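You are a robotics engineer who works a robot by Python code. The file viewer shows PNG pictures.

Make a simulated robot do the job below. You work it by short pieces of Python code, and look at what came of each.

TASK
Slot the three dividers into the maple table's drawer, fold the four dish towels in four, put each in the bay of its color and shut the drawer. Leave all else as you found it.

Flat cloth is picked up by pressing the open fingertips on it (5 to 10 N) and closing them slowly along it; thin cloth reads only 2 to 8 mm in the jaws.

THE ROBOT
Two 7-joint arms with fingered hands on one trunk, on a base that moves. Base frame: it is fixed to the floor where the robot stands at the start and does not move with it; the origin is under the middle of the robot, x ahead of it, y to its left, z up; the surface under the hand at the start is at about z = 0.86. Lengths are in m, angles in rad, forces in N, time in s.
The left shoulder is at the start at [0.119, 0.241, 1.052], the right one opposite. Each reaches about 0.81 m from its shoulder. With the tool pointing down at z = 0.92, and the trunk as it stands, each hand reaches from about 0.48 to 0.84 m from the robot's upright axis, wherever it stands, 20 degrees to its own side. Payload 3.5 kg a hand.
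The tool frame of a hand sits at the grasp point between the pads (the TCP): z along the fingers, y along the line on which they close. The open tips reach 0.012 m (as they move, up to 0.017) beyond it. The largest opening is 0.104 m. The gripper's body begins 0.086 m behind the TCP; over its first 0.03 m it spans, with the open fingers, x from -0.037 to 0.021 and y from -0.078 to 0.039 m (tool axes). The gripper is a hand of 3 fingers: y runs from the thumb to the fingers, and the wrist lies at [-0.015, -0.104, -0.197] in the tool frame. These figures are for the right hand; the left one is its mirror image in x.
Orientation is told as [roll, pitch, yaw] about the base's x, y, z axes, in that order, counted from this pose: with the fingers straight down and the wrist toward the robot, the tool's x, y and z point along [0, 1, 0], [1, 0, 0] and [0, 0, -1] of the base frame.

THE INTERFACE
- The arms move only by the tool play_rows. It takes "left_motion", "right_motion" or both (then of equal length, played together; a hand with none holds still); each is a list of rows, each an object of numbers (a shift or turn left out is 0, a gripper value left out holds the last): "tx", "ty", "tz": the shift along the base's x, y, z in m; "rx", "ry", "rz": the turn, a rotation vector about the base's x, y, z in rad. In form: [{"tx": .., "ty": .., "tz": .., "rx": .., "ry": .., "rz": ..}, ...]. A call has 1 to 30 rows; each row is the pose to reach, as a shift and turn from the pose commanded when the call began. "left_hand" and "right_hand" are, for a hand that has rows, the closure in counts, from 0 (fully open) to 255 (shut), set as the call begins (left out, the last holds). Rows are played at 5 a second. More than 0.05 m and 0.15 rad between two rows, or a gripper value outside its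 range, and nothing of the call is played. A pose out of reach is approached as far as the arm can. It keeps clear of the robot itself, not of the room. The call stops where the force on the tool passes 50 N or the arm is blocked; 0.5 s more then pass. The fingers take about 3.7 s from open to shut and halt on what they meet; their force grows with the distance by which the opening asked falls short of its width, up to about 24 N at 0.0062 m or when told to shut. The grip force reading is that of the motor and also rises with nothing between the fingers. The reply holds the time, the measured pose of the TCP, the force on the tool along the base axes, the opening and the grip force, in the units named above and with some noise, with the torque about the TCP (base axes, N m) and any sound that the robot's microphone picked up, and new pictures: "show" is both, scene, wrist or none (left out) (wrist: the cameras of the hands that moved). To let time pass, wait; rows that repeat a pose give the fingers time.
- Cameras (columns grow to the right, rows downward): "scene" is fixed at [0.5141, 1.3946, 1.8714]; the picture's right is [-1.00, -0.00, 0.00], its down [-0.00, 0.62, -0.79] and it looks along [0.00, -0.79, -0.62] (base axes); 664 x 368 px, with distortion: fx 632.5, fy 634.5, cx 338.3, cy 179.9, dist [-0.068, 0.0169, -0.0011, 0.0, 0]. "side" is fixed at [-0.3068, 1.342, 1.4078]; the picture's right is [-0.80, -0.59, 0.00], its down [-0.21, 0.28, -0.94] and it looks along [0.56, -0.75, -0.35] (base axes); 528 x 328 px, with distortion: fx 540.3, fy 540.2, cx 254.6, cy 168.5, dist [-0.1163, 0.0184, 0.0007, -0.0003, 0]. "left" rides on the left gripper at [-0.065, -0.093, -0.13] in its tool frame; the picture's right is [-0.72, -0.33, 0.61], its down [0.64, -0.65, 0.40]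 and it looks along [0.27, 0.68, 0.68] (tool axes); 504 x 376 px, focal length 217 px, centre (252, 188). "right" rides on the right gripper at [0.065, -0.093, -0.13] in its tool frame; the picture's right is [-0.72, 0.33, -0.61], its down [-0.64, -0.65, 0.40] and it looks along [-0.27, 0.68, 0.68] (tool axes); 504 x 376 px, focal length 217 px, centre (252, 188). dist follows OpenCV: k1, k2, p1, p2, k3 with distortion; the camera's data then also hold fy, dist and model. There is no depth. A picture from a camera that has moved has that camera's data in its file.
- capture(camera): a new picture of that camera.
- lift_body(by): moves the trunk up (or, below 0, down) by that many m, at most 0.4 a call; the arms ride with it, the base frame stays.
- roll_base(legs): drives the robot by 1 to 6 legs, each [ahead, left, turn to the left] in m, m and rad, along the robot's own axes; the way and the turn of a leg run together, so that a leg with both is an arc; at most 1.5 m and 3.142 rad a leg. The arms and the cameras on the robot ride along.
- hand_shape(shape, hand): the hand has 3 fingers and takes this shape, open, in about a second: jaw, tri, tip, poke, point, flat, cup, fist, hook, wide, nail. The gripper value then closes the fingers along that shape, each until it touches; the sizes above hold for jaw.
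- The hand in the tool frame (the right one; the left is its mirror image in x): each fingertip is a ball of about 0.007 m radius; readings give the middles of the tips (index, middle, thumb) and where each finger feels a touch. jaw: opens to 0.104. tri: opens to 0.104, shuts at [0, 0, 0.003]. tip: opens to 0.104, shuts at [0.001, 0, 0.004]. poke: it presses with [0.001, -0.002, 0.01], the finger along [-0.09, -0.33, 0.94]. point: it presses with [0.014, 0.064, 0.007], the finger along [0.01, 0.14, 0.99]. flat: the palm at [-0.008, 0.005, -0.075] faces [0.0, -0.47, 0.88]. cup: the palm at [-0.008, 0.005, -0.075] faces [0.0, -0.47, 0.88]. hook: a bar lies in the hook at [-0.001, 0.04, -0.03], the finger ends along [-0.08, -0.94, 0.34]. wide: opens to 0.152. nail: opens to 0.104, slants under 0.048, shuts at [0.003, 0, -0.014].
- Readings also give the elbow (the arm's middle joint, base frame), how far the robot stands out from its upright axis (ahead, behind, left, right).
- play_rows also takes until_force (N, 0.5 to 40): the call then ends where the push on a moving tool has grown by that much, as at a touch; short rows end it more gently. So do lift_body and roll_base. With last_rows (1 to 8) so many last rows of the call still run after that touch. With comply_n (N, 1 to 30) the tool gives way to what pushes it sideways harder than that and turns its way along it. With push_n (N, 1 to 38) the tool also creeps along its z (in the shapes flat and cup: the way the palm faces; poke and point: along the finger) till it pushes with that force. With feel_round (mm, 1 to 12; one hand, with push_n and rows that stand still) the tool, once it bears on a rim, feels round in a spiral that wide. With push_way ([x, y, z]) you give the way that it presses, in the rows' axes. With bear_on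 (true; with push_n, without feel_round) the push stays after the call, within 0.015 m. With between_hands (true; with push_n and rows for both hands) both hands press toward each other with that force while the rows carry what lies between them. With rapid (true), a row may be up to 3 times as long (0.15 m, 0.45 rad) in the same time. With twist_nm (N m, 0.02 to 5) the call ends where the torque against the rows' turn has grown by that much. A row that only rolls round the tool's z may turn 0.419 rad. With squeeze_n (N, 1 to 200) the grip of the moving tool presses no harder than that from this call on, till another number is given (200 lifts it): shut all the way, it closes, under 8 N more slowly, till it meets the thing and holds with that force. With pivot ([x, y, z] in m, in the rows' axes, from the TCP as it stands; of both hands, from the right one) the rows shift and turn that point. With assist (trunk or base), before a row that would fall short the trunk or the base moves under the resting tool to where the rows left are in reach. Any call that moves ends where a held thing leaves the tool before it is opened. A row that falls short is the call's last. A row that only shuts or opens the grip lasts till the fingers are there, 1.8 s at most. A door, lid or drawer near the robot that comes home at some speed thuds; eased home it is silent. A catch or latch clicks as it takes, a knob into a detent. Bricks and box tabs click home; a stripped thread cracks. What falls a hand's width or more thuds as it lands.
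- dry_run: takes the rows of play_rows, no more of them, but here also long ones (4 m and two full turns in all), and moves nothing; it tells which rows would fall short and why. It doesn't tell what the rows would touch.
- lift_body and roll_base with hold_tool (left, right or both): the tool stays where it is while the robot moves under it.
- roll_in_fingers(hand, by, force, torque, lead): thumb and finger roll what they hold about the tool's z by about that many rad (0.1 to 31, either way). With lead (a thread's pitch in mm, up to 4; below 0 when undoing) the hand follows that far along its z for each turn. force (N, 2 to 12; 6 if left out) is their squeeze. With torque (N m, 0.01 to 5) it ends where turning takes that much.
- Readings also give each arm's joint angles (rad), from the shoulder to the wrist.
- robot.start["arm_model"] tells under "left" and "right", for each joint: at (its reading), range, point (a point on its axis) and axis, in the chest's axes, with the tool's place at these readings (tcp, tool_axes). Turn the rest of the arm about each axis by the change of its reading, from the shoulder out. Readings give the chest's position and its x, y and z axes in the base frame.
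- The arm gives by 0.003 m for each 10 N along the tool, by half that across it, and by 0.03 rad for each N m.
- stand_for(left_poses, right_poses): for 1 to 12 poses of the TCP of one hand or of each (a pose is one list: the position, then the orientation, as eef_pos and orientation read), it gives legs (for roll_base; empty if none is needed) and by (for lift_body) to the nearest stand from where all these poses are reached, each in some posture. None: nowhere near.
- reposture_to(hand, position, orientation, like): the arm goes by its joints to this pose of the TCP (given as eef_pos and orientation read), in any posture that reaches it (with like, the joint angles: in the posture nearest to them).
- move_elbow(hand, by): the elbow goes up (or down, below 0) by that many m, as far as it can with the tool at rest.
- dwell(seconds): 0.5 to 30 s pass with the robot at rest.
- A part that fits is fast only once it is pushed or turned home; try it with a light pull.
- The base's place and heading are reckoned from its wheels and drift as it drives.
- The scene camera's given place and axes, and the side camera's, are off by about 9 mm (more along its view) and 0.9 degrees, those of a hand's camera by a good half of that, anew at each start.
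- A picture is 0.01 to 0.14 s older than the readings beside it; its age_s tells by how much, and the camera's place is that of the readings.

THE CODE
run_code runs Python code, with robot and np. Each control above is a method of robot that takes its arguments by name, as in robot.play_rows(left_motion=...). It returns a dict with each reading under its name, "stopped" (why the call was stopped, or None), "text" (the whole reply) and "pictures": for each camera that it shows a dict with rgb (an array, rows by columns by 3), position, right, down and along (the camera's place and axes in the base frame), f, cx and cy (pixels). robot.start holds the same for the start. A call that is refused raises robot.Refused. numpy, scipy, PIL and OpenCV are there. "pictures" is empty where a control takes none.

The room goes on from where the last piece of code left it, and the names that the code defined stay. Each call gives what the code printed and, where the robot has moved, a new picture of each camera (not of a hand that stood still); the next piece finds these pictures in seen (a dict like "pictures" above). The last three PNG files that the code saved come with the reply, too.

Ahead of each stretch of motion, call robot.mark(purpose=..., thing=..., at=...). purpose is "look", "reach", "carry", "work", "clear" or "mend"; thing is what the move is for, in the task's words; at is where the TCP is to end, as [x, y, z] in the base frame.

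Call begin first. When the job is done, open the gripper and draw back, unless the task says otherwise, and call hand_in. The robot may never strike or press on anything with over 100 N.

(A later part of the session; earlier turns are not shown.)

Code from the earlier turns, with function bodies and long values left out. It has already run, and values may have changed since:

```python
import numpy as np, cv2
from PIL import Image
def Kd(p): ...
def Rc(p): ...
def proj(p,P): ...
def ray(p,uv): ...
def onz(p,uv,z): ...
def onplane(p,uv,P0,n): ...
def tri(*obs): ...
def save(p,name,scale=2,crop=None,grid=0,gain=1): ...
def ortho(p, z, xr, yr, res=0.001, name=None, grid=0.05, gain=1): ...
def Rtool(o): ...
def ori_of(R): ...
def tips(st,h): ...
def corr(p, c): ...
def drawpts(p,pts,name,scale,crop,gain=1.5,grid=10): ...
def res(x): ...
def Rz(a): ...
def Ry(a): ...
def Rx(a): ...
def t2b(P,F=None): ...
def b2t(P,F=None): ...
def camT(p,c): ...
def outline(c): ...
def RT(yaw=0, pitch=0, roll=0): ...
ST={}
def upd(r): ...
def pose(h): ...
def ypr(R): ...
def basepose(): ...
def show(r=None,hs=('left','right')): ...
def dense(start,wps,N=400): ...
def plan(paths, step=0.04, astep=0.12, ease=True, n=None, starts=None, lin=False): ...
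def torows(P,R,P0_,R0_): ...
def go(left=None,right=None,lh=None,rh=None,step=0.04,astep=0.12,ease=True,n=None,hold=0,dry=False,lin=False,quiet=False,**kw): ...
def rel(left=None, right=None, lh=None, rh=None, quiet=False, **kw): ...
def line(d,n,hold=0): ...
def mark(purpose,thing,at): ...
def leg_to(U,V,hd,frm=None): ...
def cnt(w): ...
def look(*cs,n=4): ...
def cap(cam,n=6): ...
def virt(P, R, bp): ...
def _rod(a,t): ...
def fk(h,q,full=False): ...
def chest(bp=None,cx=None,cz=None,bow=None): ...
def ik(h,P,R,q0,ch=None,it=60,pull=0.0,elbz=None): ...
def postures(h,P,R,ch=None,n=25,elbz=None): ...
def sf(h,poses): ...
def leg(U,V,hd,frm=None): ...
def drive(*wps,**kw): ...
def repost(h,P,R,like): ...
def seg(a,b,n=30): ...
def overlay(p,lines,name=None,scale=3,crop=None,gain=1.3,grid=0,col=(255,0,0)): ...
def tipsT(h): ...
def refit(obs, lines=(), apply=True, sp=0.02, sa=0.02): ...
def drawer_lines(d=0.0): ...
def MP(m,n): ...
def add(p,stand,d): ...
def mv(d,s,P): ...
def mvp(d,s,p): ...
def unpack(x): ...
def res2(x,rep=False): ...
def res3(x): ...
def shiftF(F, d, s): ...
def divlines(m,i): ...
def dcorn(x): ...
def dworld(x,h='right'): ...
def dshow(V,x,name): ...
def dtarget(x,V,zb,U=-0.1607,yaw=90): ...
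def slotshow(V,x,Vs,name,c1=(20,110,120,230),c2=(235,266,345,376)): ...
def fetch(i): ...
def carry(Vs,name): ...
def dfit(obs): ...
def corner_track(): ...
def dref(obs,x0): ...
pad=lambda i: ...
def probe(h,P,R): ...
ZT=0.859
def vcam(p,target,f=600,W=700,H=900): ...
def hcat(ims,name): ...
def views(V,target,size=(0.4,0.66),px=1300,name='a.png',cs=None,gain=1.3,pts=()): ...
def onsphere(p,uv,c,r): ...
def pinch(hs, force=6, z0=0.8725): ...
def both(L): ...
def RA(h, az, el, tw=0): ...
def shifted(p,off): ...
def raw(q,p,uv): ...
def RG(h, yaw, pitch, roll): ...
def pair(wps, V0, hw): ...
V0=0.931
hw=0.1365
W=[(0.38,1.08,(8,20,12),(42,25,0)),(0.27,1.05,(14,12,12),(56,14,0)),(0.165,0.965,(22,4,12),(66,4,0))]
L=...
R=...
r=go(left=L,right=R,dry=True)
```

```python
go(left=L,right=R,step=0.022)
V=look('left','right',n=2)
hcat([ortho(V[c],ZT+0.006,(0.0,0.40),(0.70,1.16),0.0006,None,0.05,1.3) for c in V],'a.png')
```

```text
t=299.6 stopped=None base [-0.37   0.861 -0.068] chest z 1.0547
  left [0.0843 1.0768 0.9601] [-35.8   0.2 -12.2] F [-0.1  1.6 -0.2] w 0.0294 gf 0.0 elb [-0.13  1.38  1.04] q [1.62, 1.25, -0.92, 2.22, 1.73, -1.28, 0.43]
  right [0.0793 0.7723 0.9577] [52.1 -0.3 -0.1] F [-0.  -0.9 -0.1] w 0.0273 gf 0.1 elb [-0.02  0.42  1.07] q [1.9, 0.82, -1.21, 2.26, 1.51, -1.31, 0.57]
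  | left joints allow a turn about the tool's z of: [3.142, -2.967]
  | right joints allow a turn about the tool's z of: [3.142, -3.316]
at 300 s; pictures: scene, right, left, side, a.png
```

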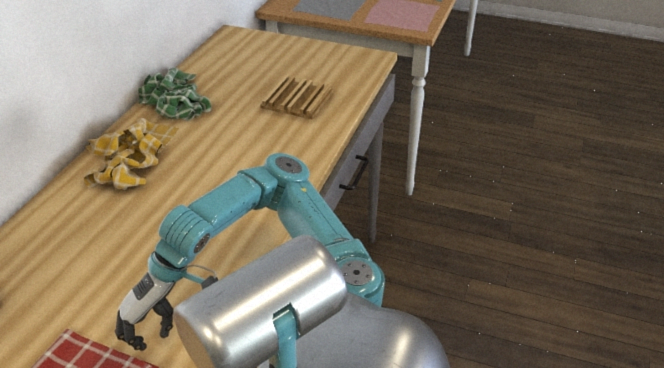

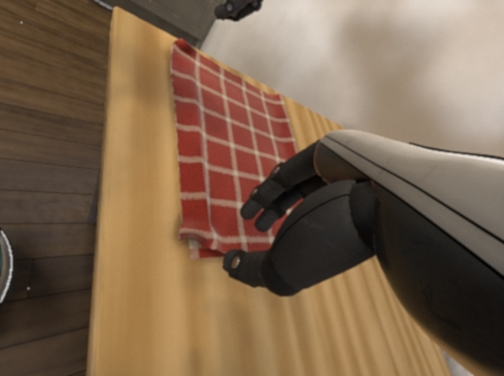

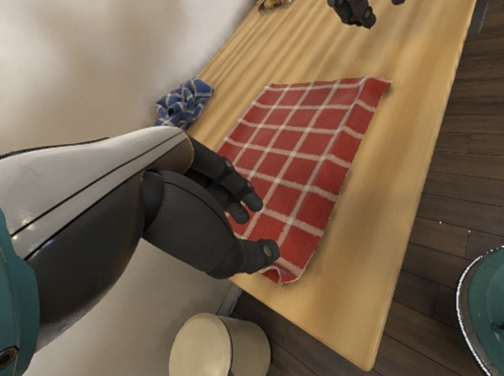

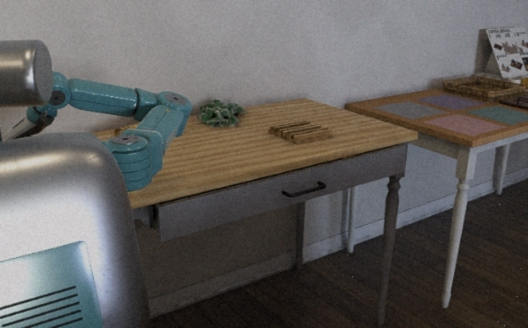

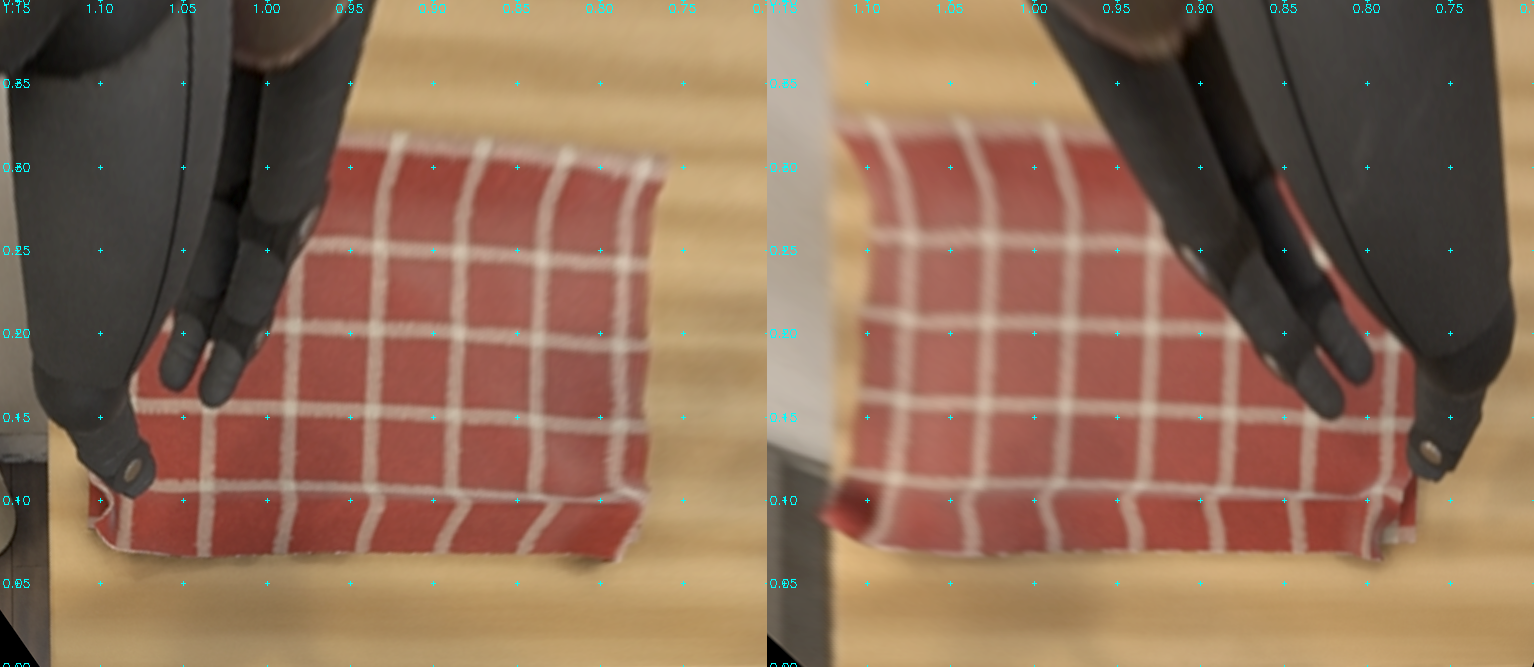

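```python
V=look('left','right','scene',n=6)
VR1=V
Qa=views({'left':V['left'],'right':V['right']},(0.09,0.785,0.865),size=(0.14,0.12),px=5000,name='a.png')
Qb=views({'left':V['left'],'right':V['right']},(0.09,1.09,0.865),size=(0.14,0.12),px=5000,name='b.png')
Qc=views(V,(0.29,0.785,0.865),size=(0.14,0.12),px=4000,name='c.png')
for n in 'abc': Image.open(n+'.png').save(n+'2.png')
```

```text
at 300 s; pictures: a2.png, b2.png, c2.png
```

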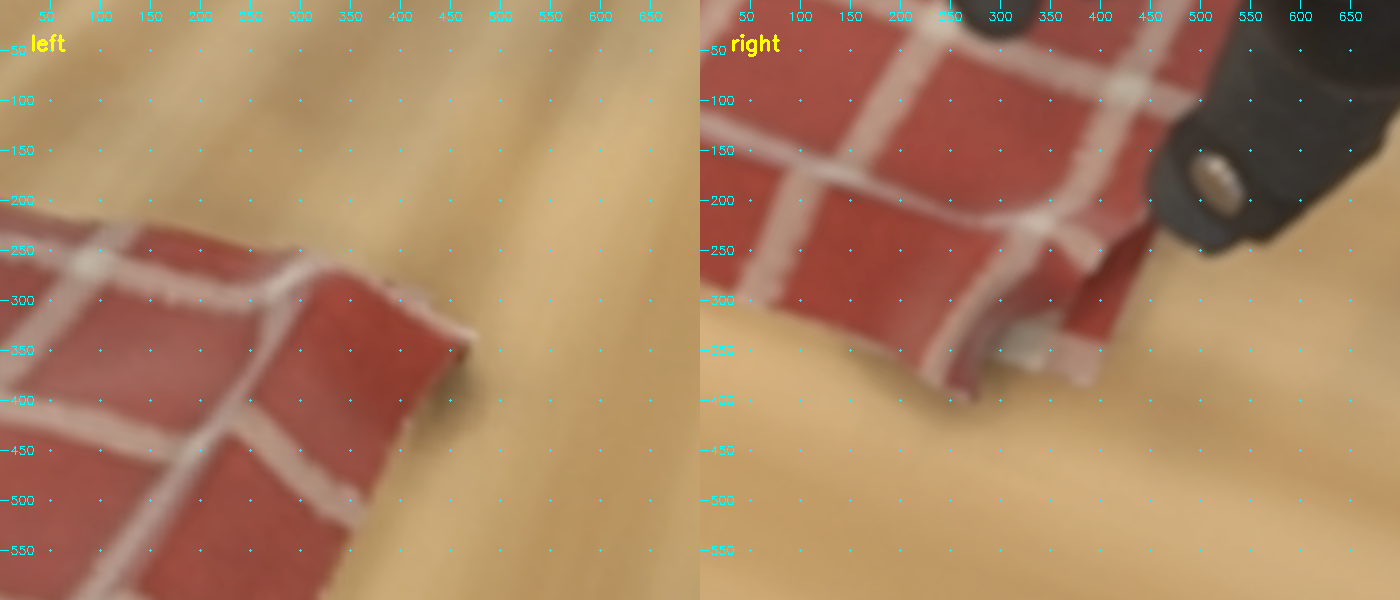

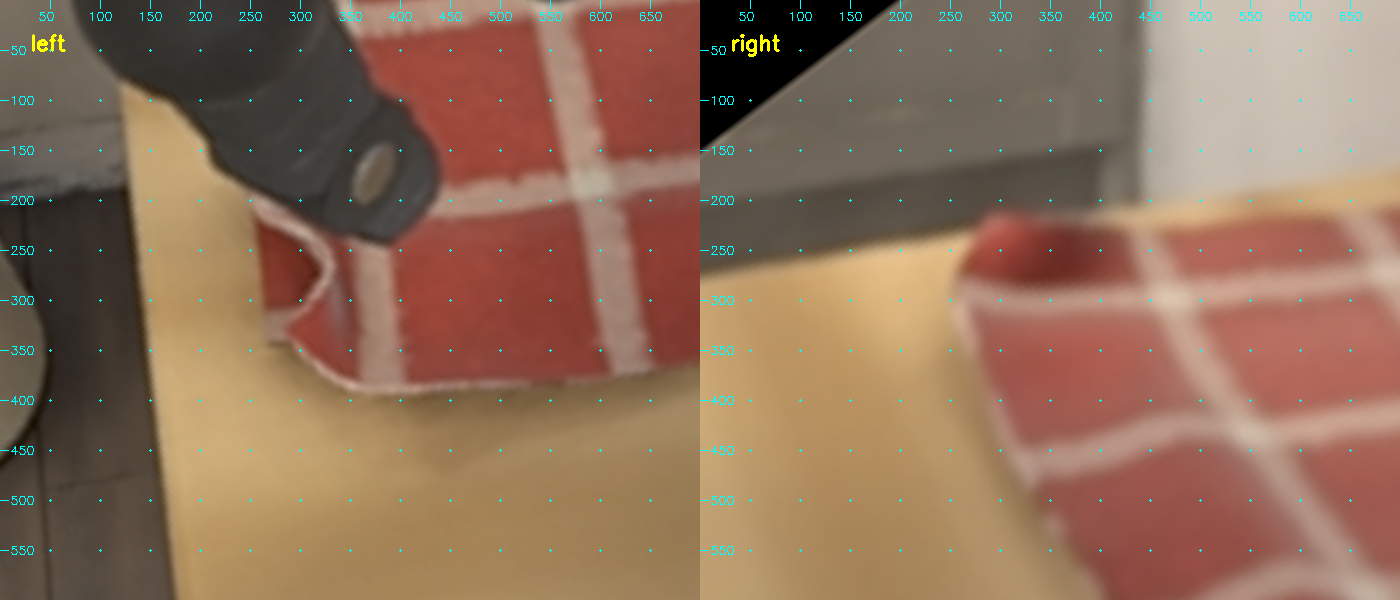

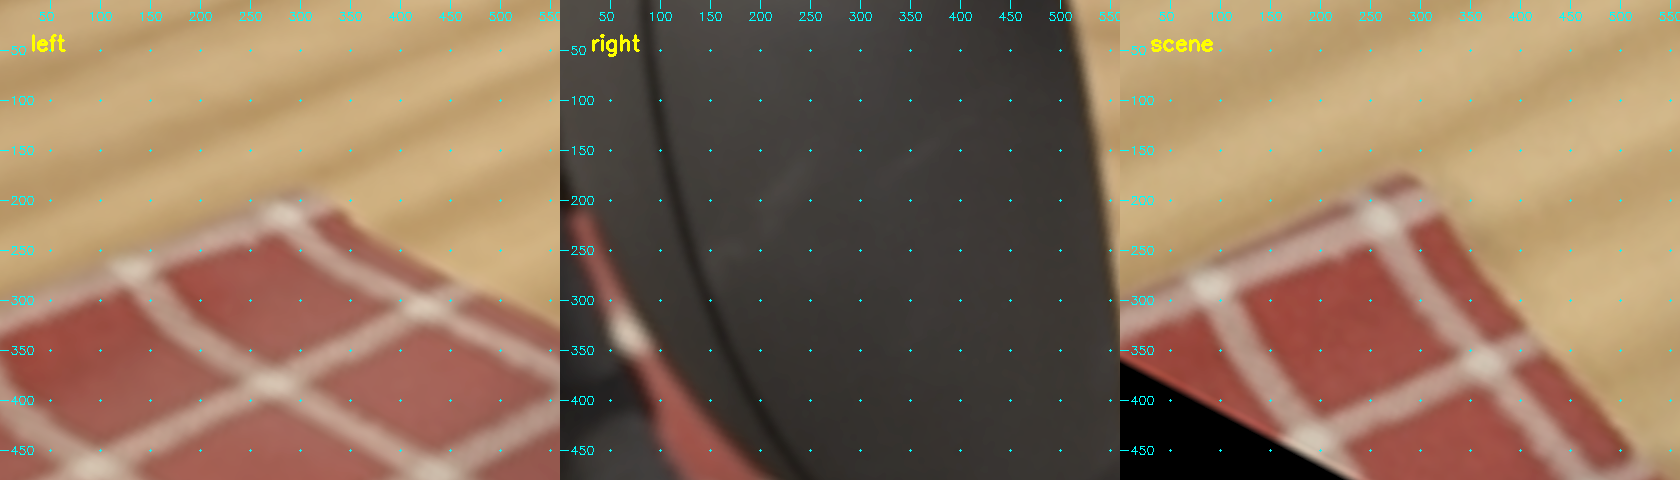

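```python
L1=[((0.20,0.95,0.965),RT(-45,0)),((0.289,0.788,0.905),RT(-55,0))]
R1=[((0.088,0.785,0.935),RT(54,0)),((0.095,0.795,0.905),RT(55,0))]
go(left=L1,right=R1,dry=True)
def arc(V1,V2,h,n=6,z0=0.875,z1=0.886):
    t=np.linspace(0,np.pi,n+1)[1:]; return [((V1+V2)/2-(V2-V1)/2*np.cos(a),z0+(z1-z0)*a/np.pi+h*np.sin(a)) for a in t]
A2=arc(0.795,1.08,0.11)
L2=[((0.289,v,z),RT(-55-22*min(1,(i+1)/3),0)) for i,(v,z) in enumerate(A2)]
R2=[((0.095,v,z),RT(55+35*min(1,(i+1)/3),0)) for i,(v,z) in enumerate(A2)]
go(left=L1+[((0.289,0.788,0.873),RT(-55,0))]+L2,right=R1+[((0.095,0.795,0.873),RT(55,0))]+R2,dry=True)
```

```text
11 rows: every row is in reach
left fingertips at the last pose, as now bent (base frame): [[1.046, 0.651, 0.901], [1.062, 0.656, 0.901], [1.04, 0.693, 0.903]]
right fingertips at the last pose, as now bent (base frame): [[0.877, 0.758, 0.9], [0.887, 0.744, 0.9], [0.847, 0.729, 0.902]]
22 rows: every row is in reach
left fingertips at the last pose, as now bent (base frame): [[1.131, 0.93, 0.882], [1.148, 0.928, 0.882], [1.141, 0.971, 0.884]]
right fingertips at the last pose, as now bent (base frame): [[0.956, 1.032, 0.881], [0.972, 1.026, 0.881], [0.949, 0.991, 0.883]]
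at 300 s; pictures: scene, side
```

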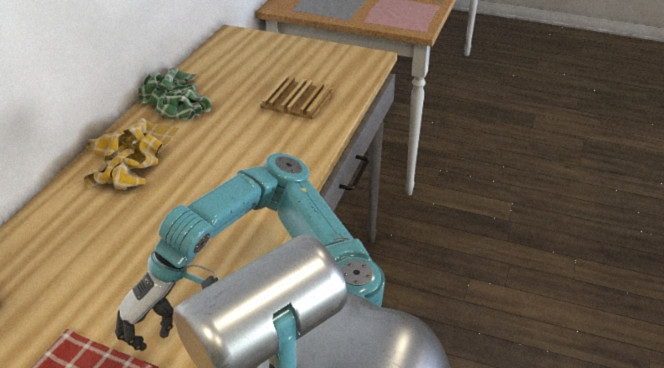

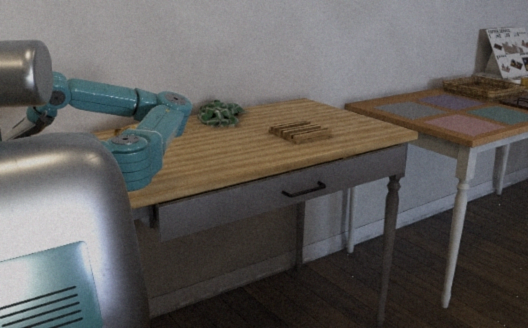

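```python
mark('reach','red dish towel',(0.095,0.795,0.873))
go(left=L1,right=R1,lh=cnt(0.036),rh=cnt(0.036),step=0.035)
V=look('left','right',n=3)
def tipsdown(h,z=ZT+0.003): 
    t=tipsT(h).copy(); t[:,2]=z; return list(t)
def orth(p,z,Ur,Vr,res,pts=(),grid=0.02,gain=1.3):
    im=ortho(p,z,Ur,Vr,res,None,grid,gain)
    for P_ in pts: cv2.circle(im,(int((Vr[1]-P_[1])/res),int((Ur[1]-P_[0])/res)),int(0.007/res),(0,255,0),1)
    return im
hcat([orth(V['right'],ZT+0.002,(0.03,0.17),(0.72,0.86),0.0002,tipsT('right')),orth(V['left'],ZT+0.006,(0.22,0.36),(0.72,0.86),0.0002,tipsT('left'))],'a.png'); Image.open('a.png').save('a.png')
```

```text
t=302.6 stopped=None base [-0.37   0.861 -0.068] chest z 1.0556
  left [0.2892 0.7877 0.9048] [-55.1  -0.3  -0.1] F [-0.5  0.3  0.8] w 0.0374 gf 0.0 elb [0.05 1.08 1.04] q [1.78, -0.0, -1.19, 0.95, 1.33, -1.19, -0.07]
  right [0.0948 0.7947 0.9052] [54.6 -0.4  0.2] F [ 0.2 -1.5  0.1] w 0.0357 gf 0.2 elb [-0.01  0.43  1.04] q [1.8, 0.76, -1.31, 2.22, 1.36, -1.21, 0.54]
  | left joints allow a turn about the tool's z of: [0.349, -1.396]
  | right joints allow a turn about the tool's z of: [3.142, -1.92]
at 303 s; pictures: scene, right, left, side, a.png
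```

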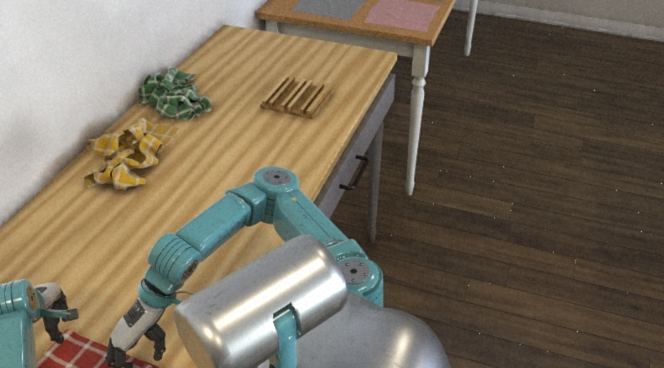

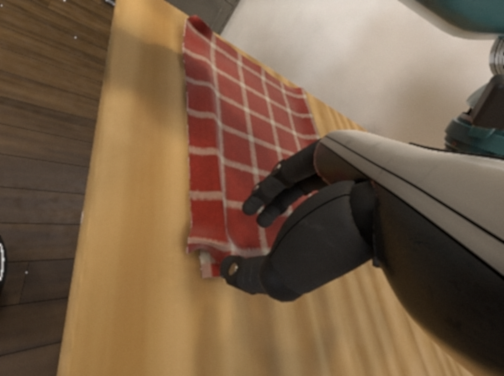

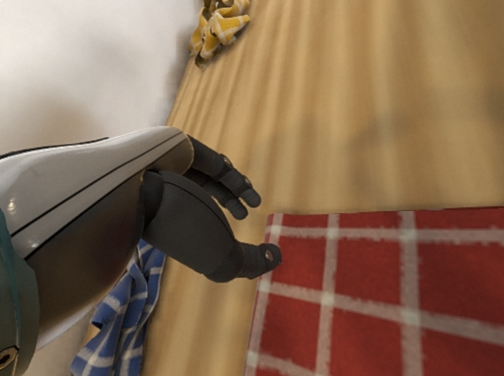

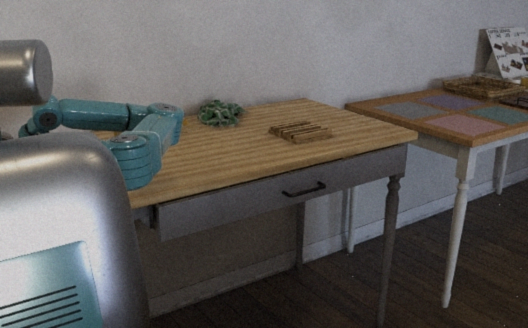

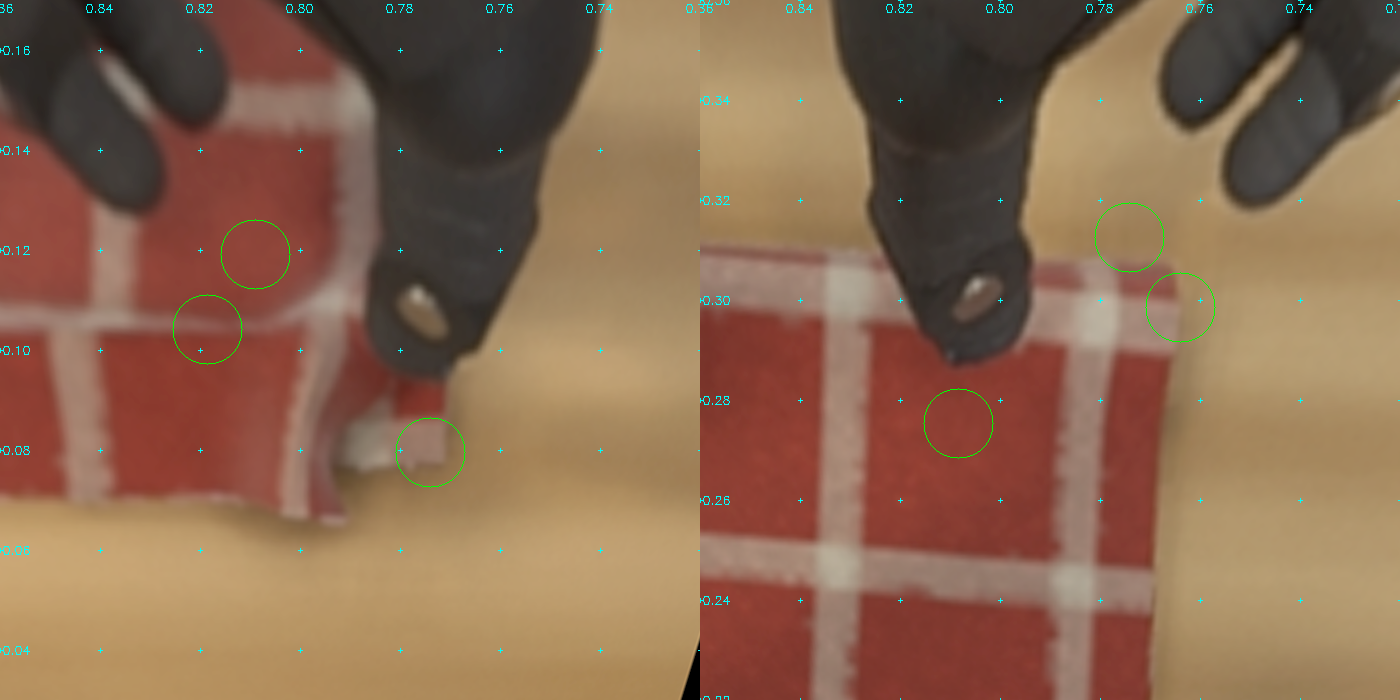

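```python
go(left=[((0.289,0.788,0.880),RT(-55,0))],right=[((0.0975,0.7965,0.880),RT(55,0))],step=0.02,quiet=True)
pinch(['left','right'])
mark('work','red dish towel',(0.095,1.08,0.886))
go(left=[((0.287,0.805,0.915),RT(-60,0))],right=[((0.0975,0.812,0.915),RT(62,0))],step=0.02)
V=look('left','right',n=2)
hcat([save(V['right'],None,4,(130,130,350,340),0,1.3),save(V['left'],None,4,(160,130,380,340),0,1.3)],'a.png'); Image.open('a.png').save('a.png')
```

```text
t=308.4 stopped=None base [-0.37   0.861 -0.068] chest z 1.0541
  left [0.2884 0.7881 0.8722] [-54.8   0.2   0. ] F [-2.2  2.1  6.8] w 0.0065 gf 24.2 elb [0.05 1.08 1.02] q [1.74, 0.03, -1.25, 1.0, 1.32, -1.12, -0.04]
  right [0.0991 0.797  0.8734] [55.1  0.4 -0.4] F [ 3.  -1.5  6.7] w 0.0 gf 23.9 elb [-0.01  0.43  1.02] q [1.73, 0.77, -1.35, 2.22, 1.26, -1.16, 0.53]
  | left joints allow a turn about the tool's z of: [0.524, -1.571]
  | right joints allow a turn about the tool's z of: [2.967, -1.92]
left z at touch 0.8725 [[-0.0096, 0.0095, 0.0037], [0.0109, 0.0013, -0.0001], [-0.0044, -0.0031, 0.0003]]
right z at touch 0.8729 [[0.0061, 0.0027, 0.0041], [-0.0118, 0.0018, 0.004], [-0.0004, -0.0087, 0.0035]]
t=309.7 stopped=None base [-0.37   0.861 -0.068] chest z 1.0539
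  left [0.2877 0.8049 0.9111] [-59.8  -0.1  -0.1] F [-0.3  0.2  0. ] w 0.0015 gf 24.2 elb [0.05 1.09 1.04] q [1.79, 0.05, -1.18, 0.98, 1.41, -1.22, -0.18]
  right [0.0968 0.8117 0.9112] [62.2 -0.4  0.1] F [ 0.5 -0.8 -0.9] w 0.0 gf 23.7 elb [0.   0.45 1.04] q [1.8, 0.7, -1.29, 2.14, 1.44, -1.2, 0.38]
  | left joints allow a turn about the tool's z of: [0.349, -1.745]
  | right joints allow a turn about the tool's z of: [3.142, -1.92]
at 311 s; pictures: scene, right, left, side, a.png
```

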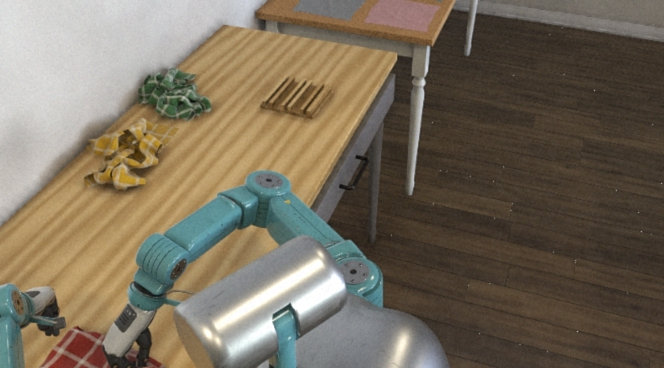

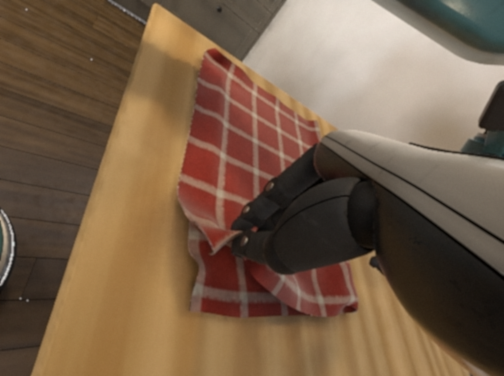

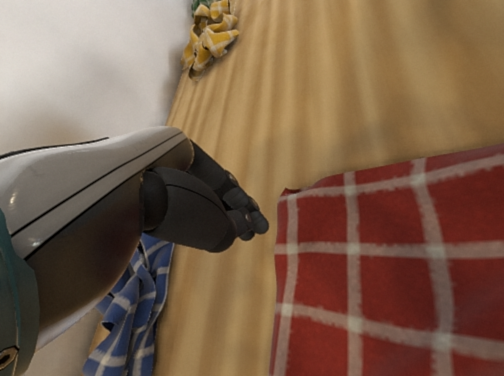

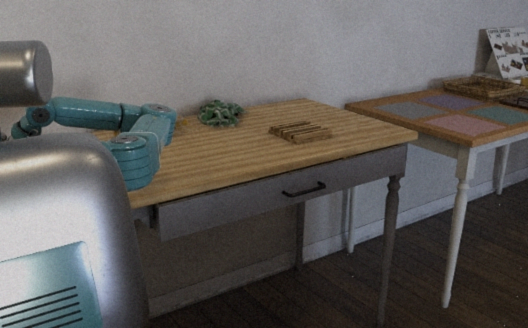

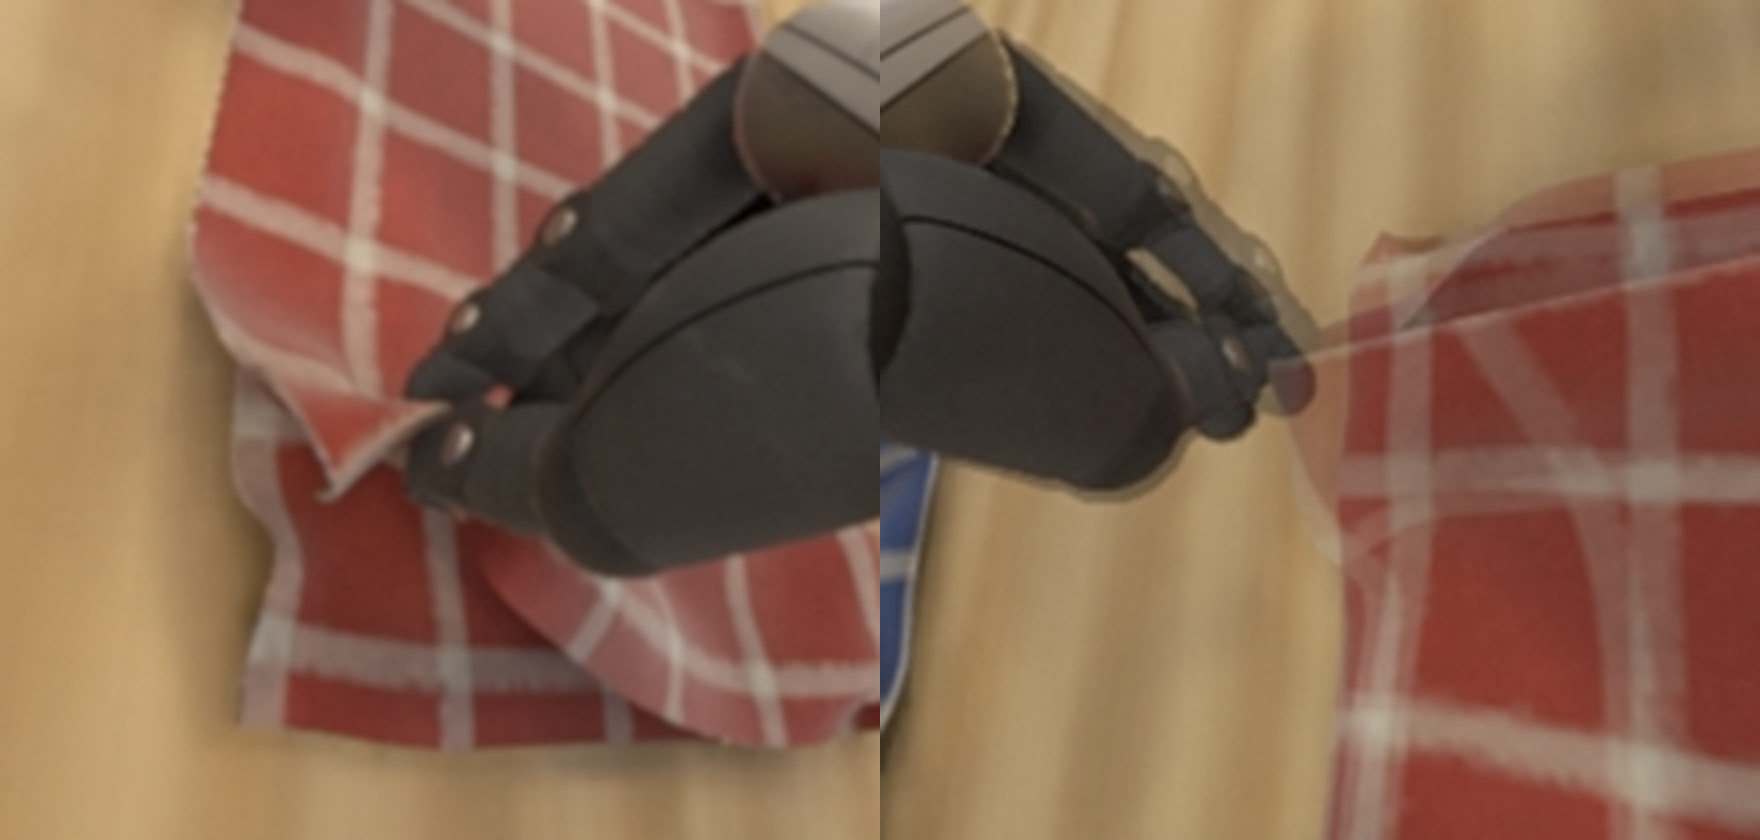

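```python
V=look('left','right','scene',n=3)
r=robot.dwell(seconds=0.5) if False else None
hcat([ortho(V[c],ZT+0.004,(0.02,0.38),(0.70,1.00),0.0005,None,0.02,1.3) for c in V],'a.png'); Image.open('a.png').save('a.png')
hcat([save(V['right'],None,4,(130,130,380,340),0,1.3),save(V['left'],None,4,(230,130,480,340),0,1.3)],'b.png'); Image.open('b.png').save('b.png')
```

```text
at 311 s; pictures: a.png, b.png
```

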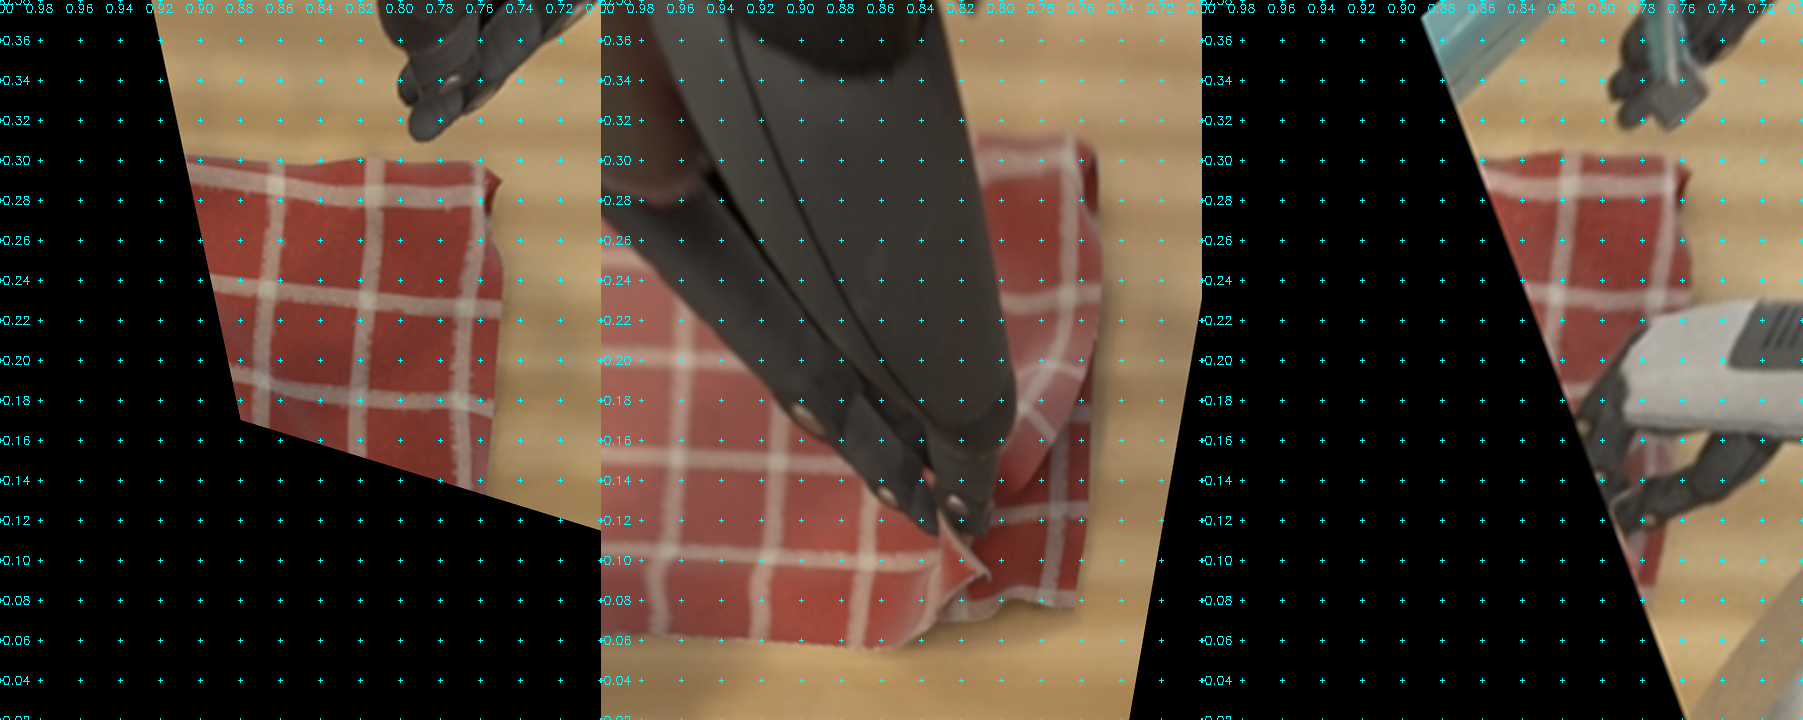

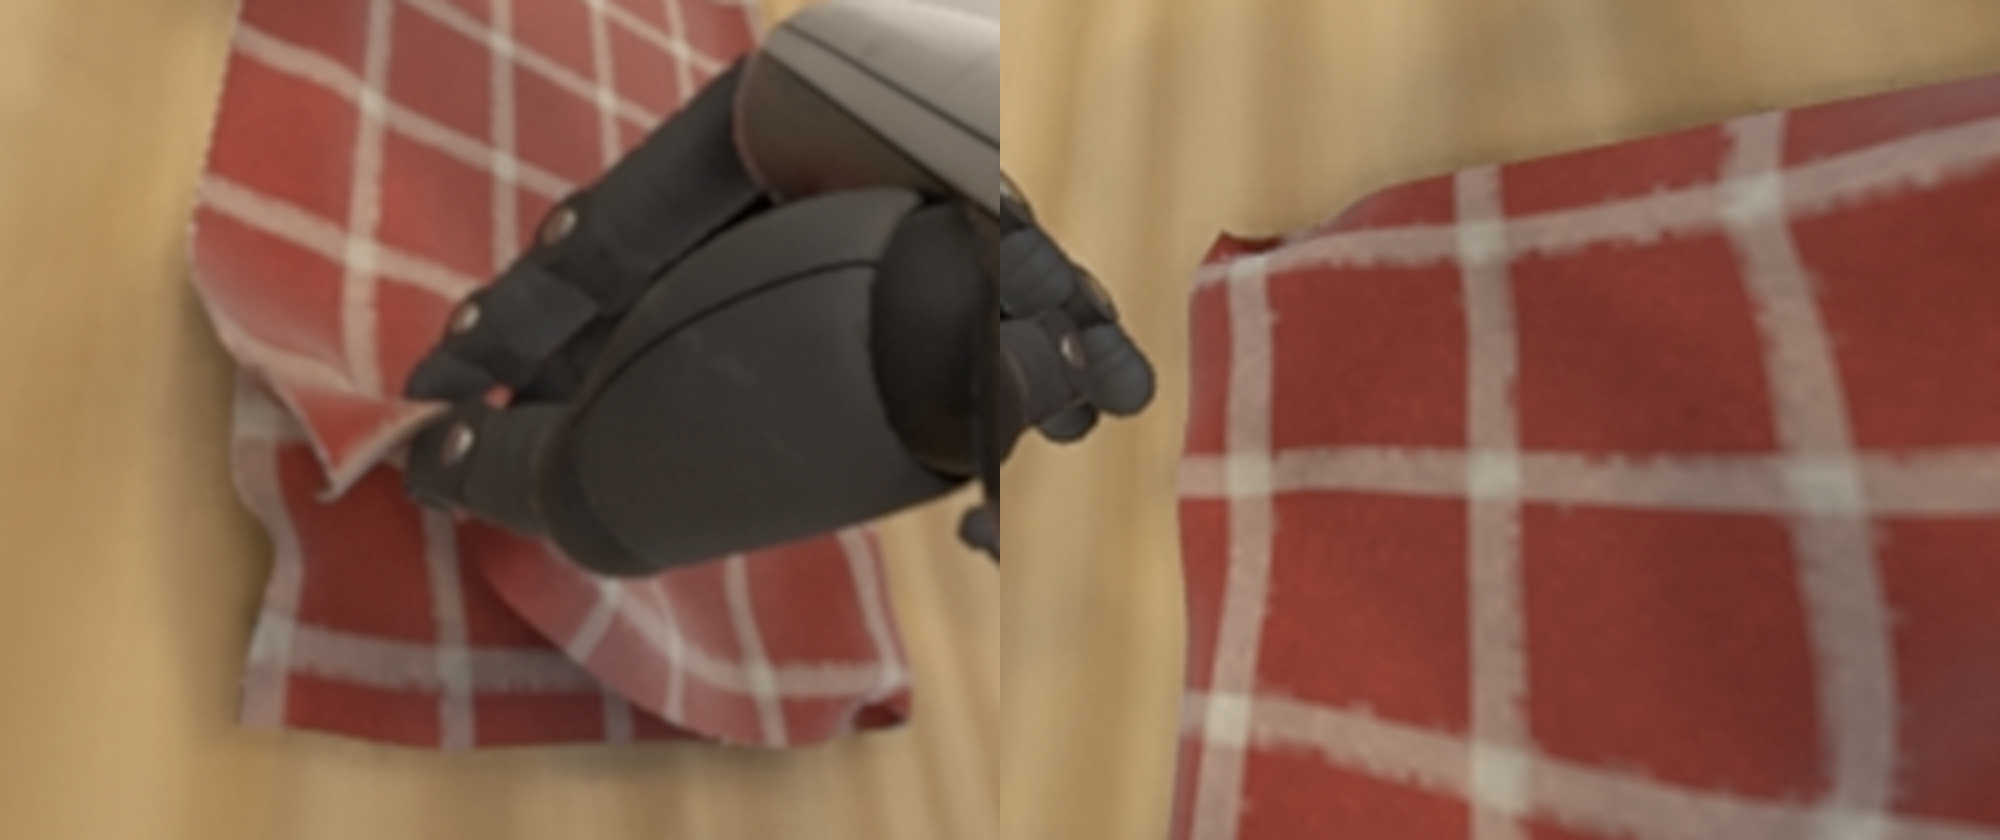

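```python
mark('mend','red dish towel',(0.095,0.79,0.878))
go(left=[((0.283,0.85,0.93),RT(-70,0))],right=[((0.094,0.790,0.878),RT(57,0))],lh=cnt(0.06),step=0.02,quiet=True)
rel(right=[(0,0,0)]*3,rh=cnt(0.06),quiet=True)
L1=[((0.28,0.89,0.94),RT(-78,0)),((0.275,0.93,0.93),RT(-86,0))]
R1=[((0.094,0.795,0.915),RT(62,0)),((0.098,0.86,0.94),RT(76,0)),((0.10,0.93,0.93),RT(88,0))]
r=go(left=L1,right=R1,dry=True)
if 'every row' in r['text']:
    mark('reach','red dish towel',(0.10,0.93,0.873))
    go(left=L1,right=R1,step=0.035)
    V=look('left','right',n=3)
    hcat([orth(V[c],ZT+0.004,(0.02,0.36),(0.72,1.14),0.0005,list(tipsT('left'))+list(tipsT('right'))) for c in V],'a.png'); Image.open('a.png').save('a.png')
```

```text
6 rows: every row is in reach
left fingertips at the last pose, as now bent (base frame): [[1.063, 0.778, 0.926], [1.079, 0.773, 0.926], [1.087, 0.848, 0.927]]
right fingertips at the last pose, as now bent (base frame): [[0.919, 0.904, 0.926], [0.935, 0.898, 0.926], [0.898, 0.832, 0.927]]
t=315.8 stopped=None base [-0.37   0.861 -0.068] chest z 1.0538
  left [0.2753 0.9302 0.9297] [-86.    0.1   0.4] F [-0.9  0.3  0.5] w 0.0584 gf 0.0 elb [0.05 1.16 1.03] q [1.76, 0.27, -1.01, 0.97, 1.66, -1.52, -0.83]
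  right [0.1001 0.9297 0.9302] [87.8  0.3  0. ] F [ 0.4 -1.8 -0.1] w 0.059 gf 0.0 elb [0.05 0.56 1.05] q [1.82, 0.29, -1.27, 1.74, 1.64, -1.21, -0.09]
  | left joints allow a turn about the tool's z of: [0.349, -2.967]
  | right joints allow a turn about the tool's z of: [2.967, -1.745]
at 316 s; pictures: scene, right, left, side, a.png
```

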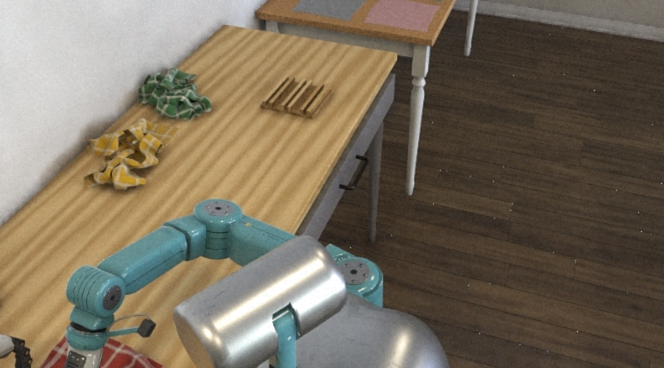

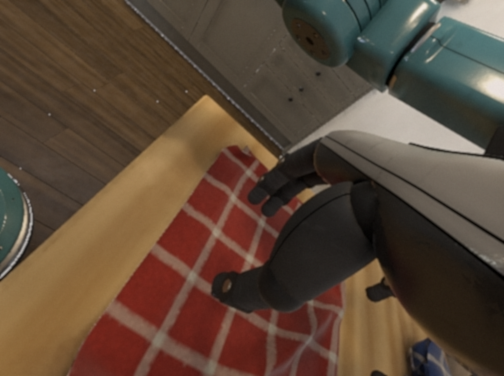

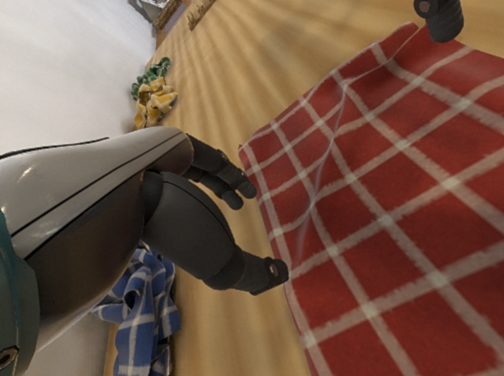

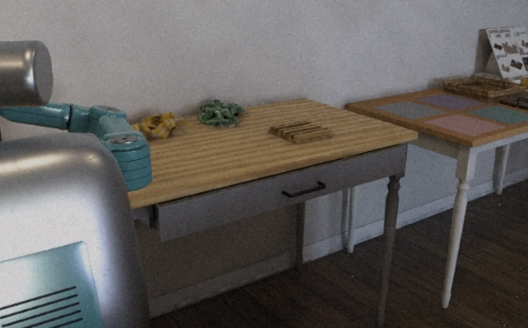

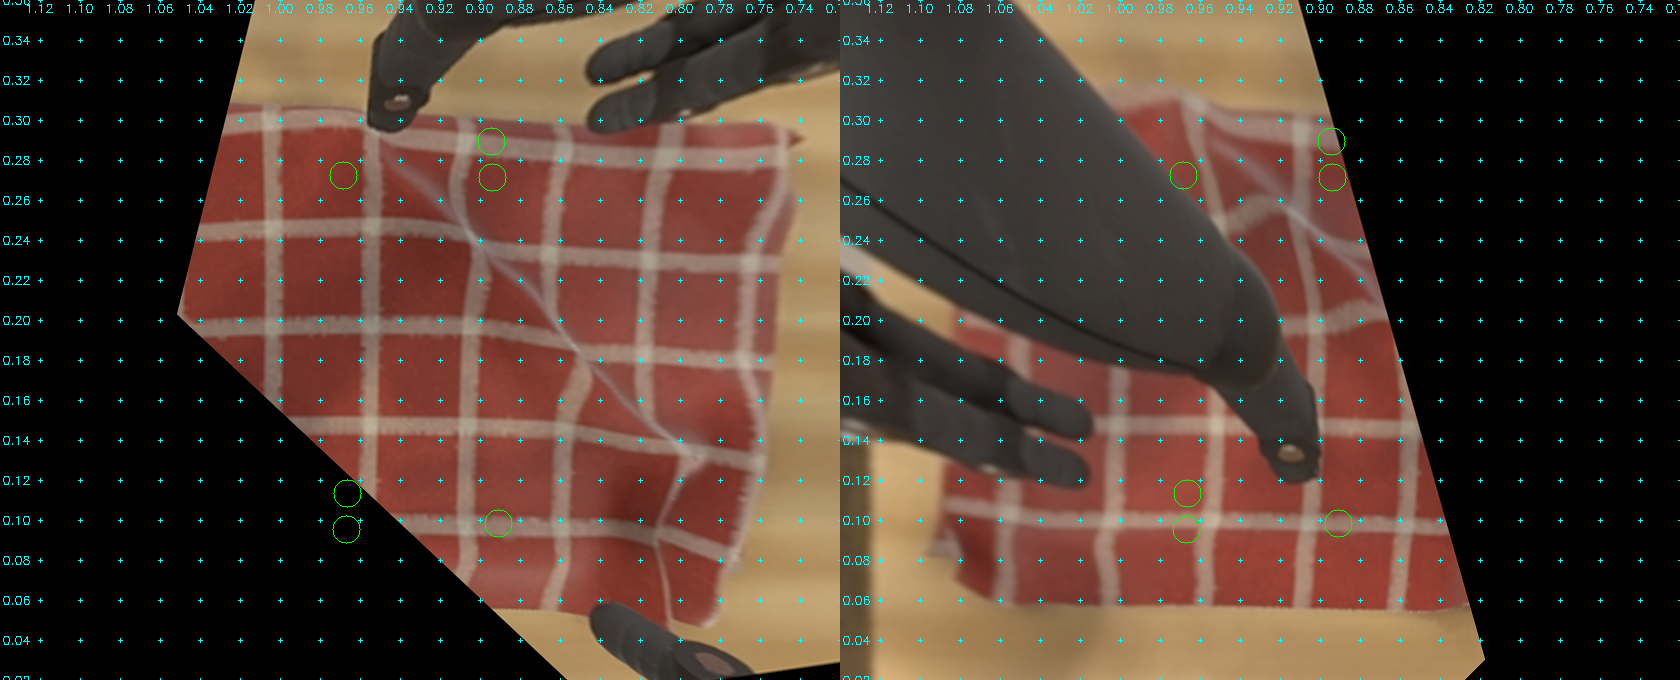

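```python
go(left=[((0.273,0.916,0.905),RT(-88,0)),((0.272,0.911,0.880),RT(-89,0))],right=[((0.098,0.919,0.905),RT(90,0)),((0.098,0.915,0.880),RT(90,0))],step=0.025,quiet=True)
pinch(['left','right'],force=7)
mark('work','red dish towel',(0.0,0.93,0.886))
go(left=[((0.272,0.911,0.93),RT(-89,0))],right=[((0.098,0.915,0.93),RT(90,0))],step=0.02)
V=look('left','right',n=1)
print(ST['left_fingertips'],ST['right_fingertips'])
hcat([save(V['right'],None,2,None,0,1.3),save(V['left'],None,2,None,0,1.3)],'a.png'); Image.open('a.png').save('a.png')
```

```text
t=322.8 stopped=None base [-0.37   0.861 -0.068] chest z 1.0534
  left [0.2712 0.9106 0.8736] [-89.3  -0.1   0. ] F [-1.6  0.6  6.8] w 0.0 gf 24.6 elb [0.05 1.15 1.01] q [1.68, 0.24, -1.06, 0.95, 1.66, -1.44, -0.91]
  right [0.0972 0.9153 0.8742] [90.3 -0.  -0.1] F [ 0.9 -0.2  7.3] w 0.0 gf 24.3 elb [0.04 0.55 1.01] q [1.72, 0.35, -1.34, 1.79, 1.59, -1.14, -0.17]
  | left joints allow a turn about the tool's z of: [0.349, -2.967]
  | right joints allow a turn about the tool's z of: [3.142, -2.618]
left z at touch 0.8731 [[-0.0058, 0.0051, 0.004], [0.0099, 0.002, 0.0043], [-0.0005, -0.0098, 0.003]]
right z at touch 0.8734 [[0.0023, 0.0052, 0.0019], [-0.0139, 0.0033, 0.0042], [-0.0015, -0.011, 0.0033]]
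t=324.1 stopped=None base [-0.37   0.861 -0.068] chest z 1.0532
  left [0.2717 0.9114 0.926 ] [-88.8  -0.2  -0.3] F [-1.5  0.2 -0.2] w 0.0 gf 24.3 elb [0.05 1.14 1.04] q [1.77, 0.21, -1.02, 0.91, 1.67, -1.53, -0.87]
  right [0.0986 0.9148 0.9258] [89.8 -0.2  0. ] F [ 1.7 -0.9 -0.9] w 0.0 gf 24.0 elb [0.05 0.55 1.04] q [1.81, 0.33, -1.26, 1.76, 1.67, -1.23, -0.14]
  | left joints allow a turn about the tool's z of: [0.175, -2.967]
  | right joints allow a turn about the tool's z of: [3.316, -2.094]
[[-0.0058, 0.0051, 0.004], [0.0101, 0.0033, 0.0051], [-0.0005, -0.0098, 0.003]] [[0.0034, 0.0043, 0.0027], [-0.0124, 0.0017, 0.0044], [0.0003, -0.0096, 0.0026]]
at 324 s; pictures: scene, right, left, side
```

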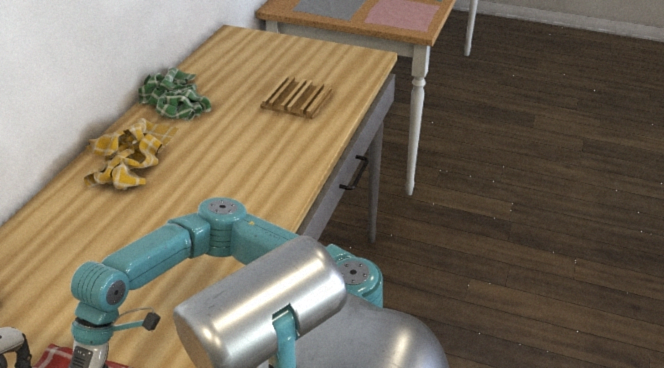

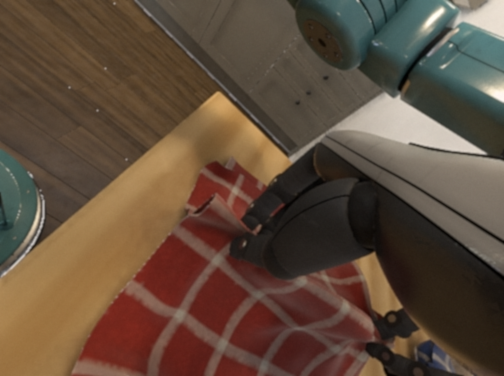

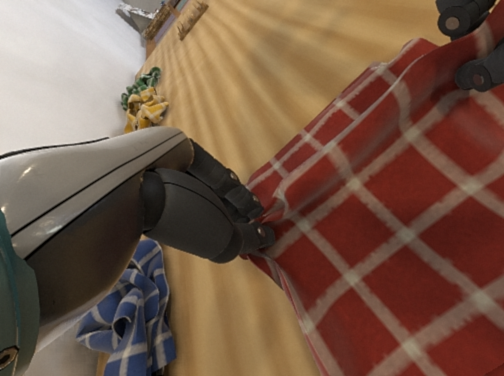

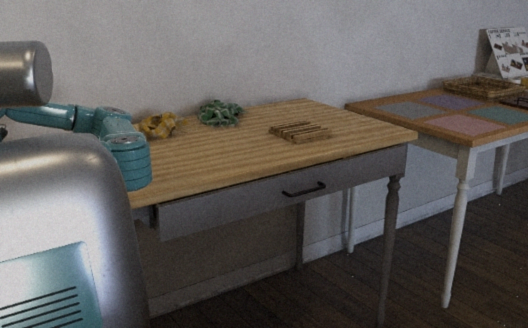

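```python
V=look('left','right','scene','side',n=4)
Image.fromarray(np.hstack([save(V['right'],None,5,(50,140,290,376),0,1.5),save(V['left'],None,3,(200,0,504,376),0,1.5)[:1180].repeat(1,0)[:1128].__array__() if False else np.zeros((1180,1,3),np.uint8)])).save('a.png')
Q=views({'right':V['right']},(0.07,0.93,0.89),size=(0.3,0.25),px=3500,name='b.png',gain=1.6); Image.open('b.png').save('b.png')
```

```text
at 324 s; pictures: a.png, b.png
```

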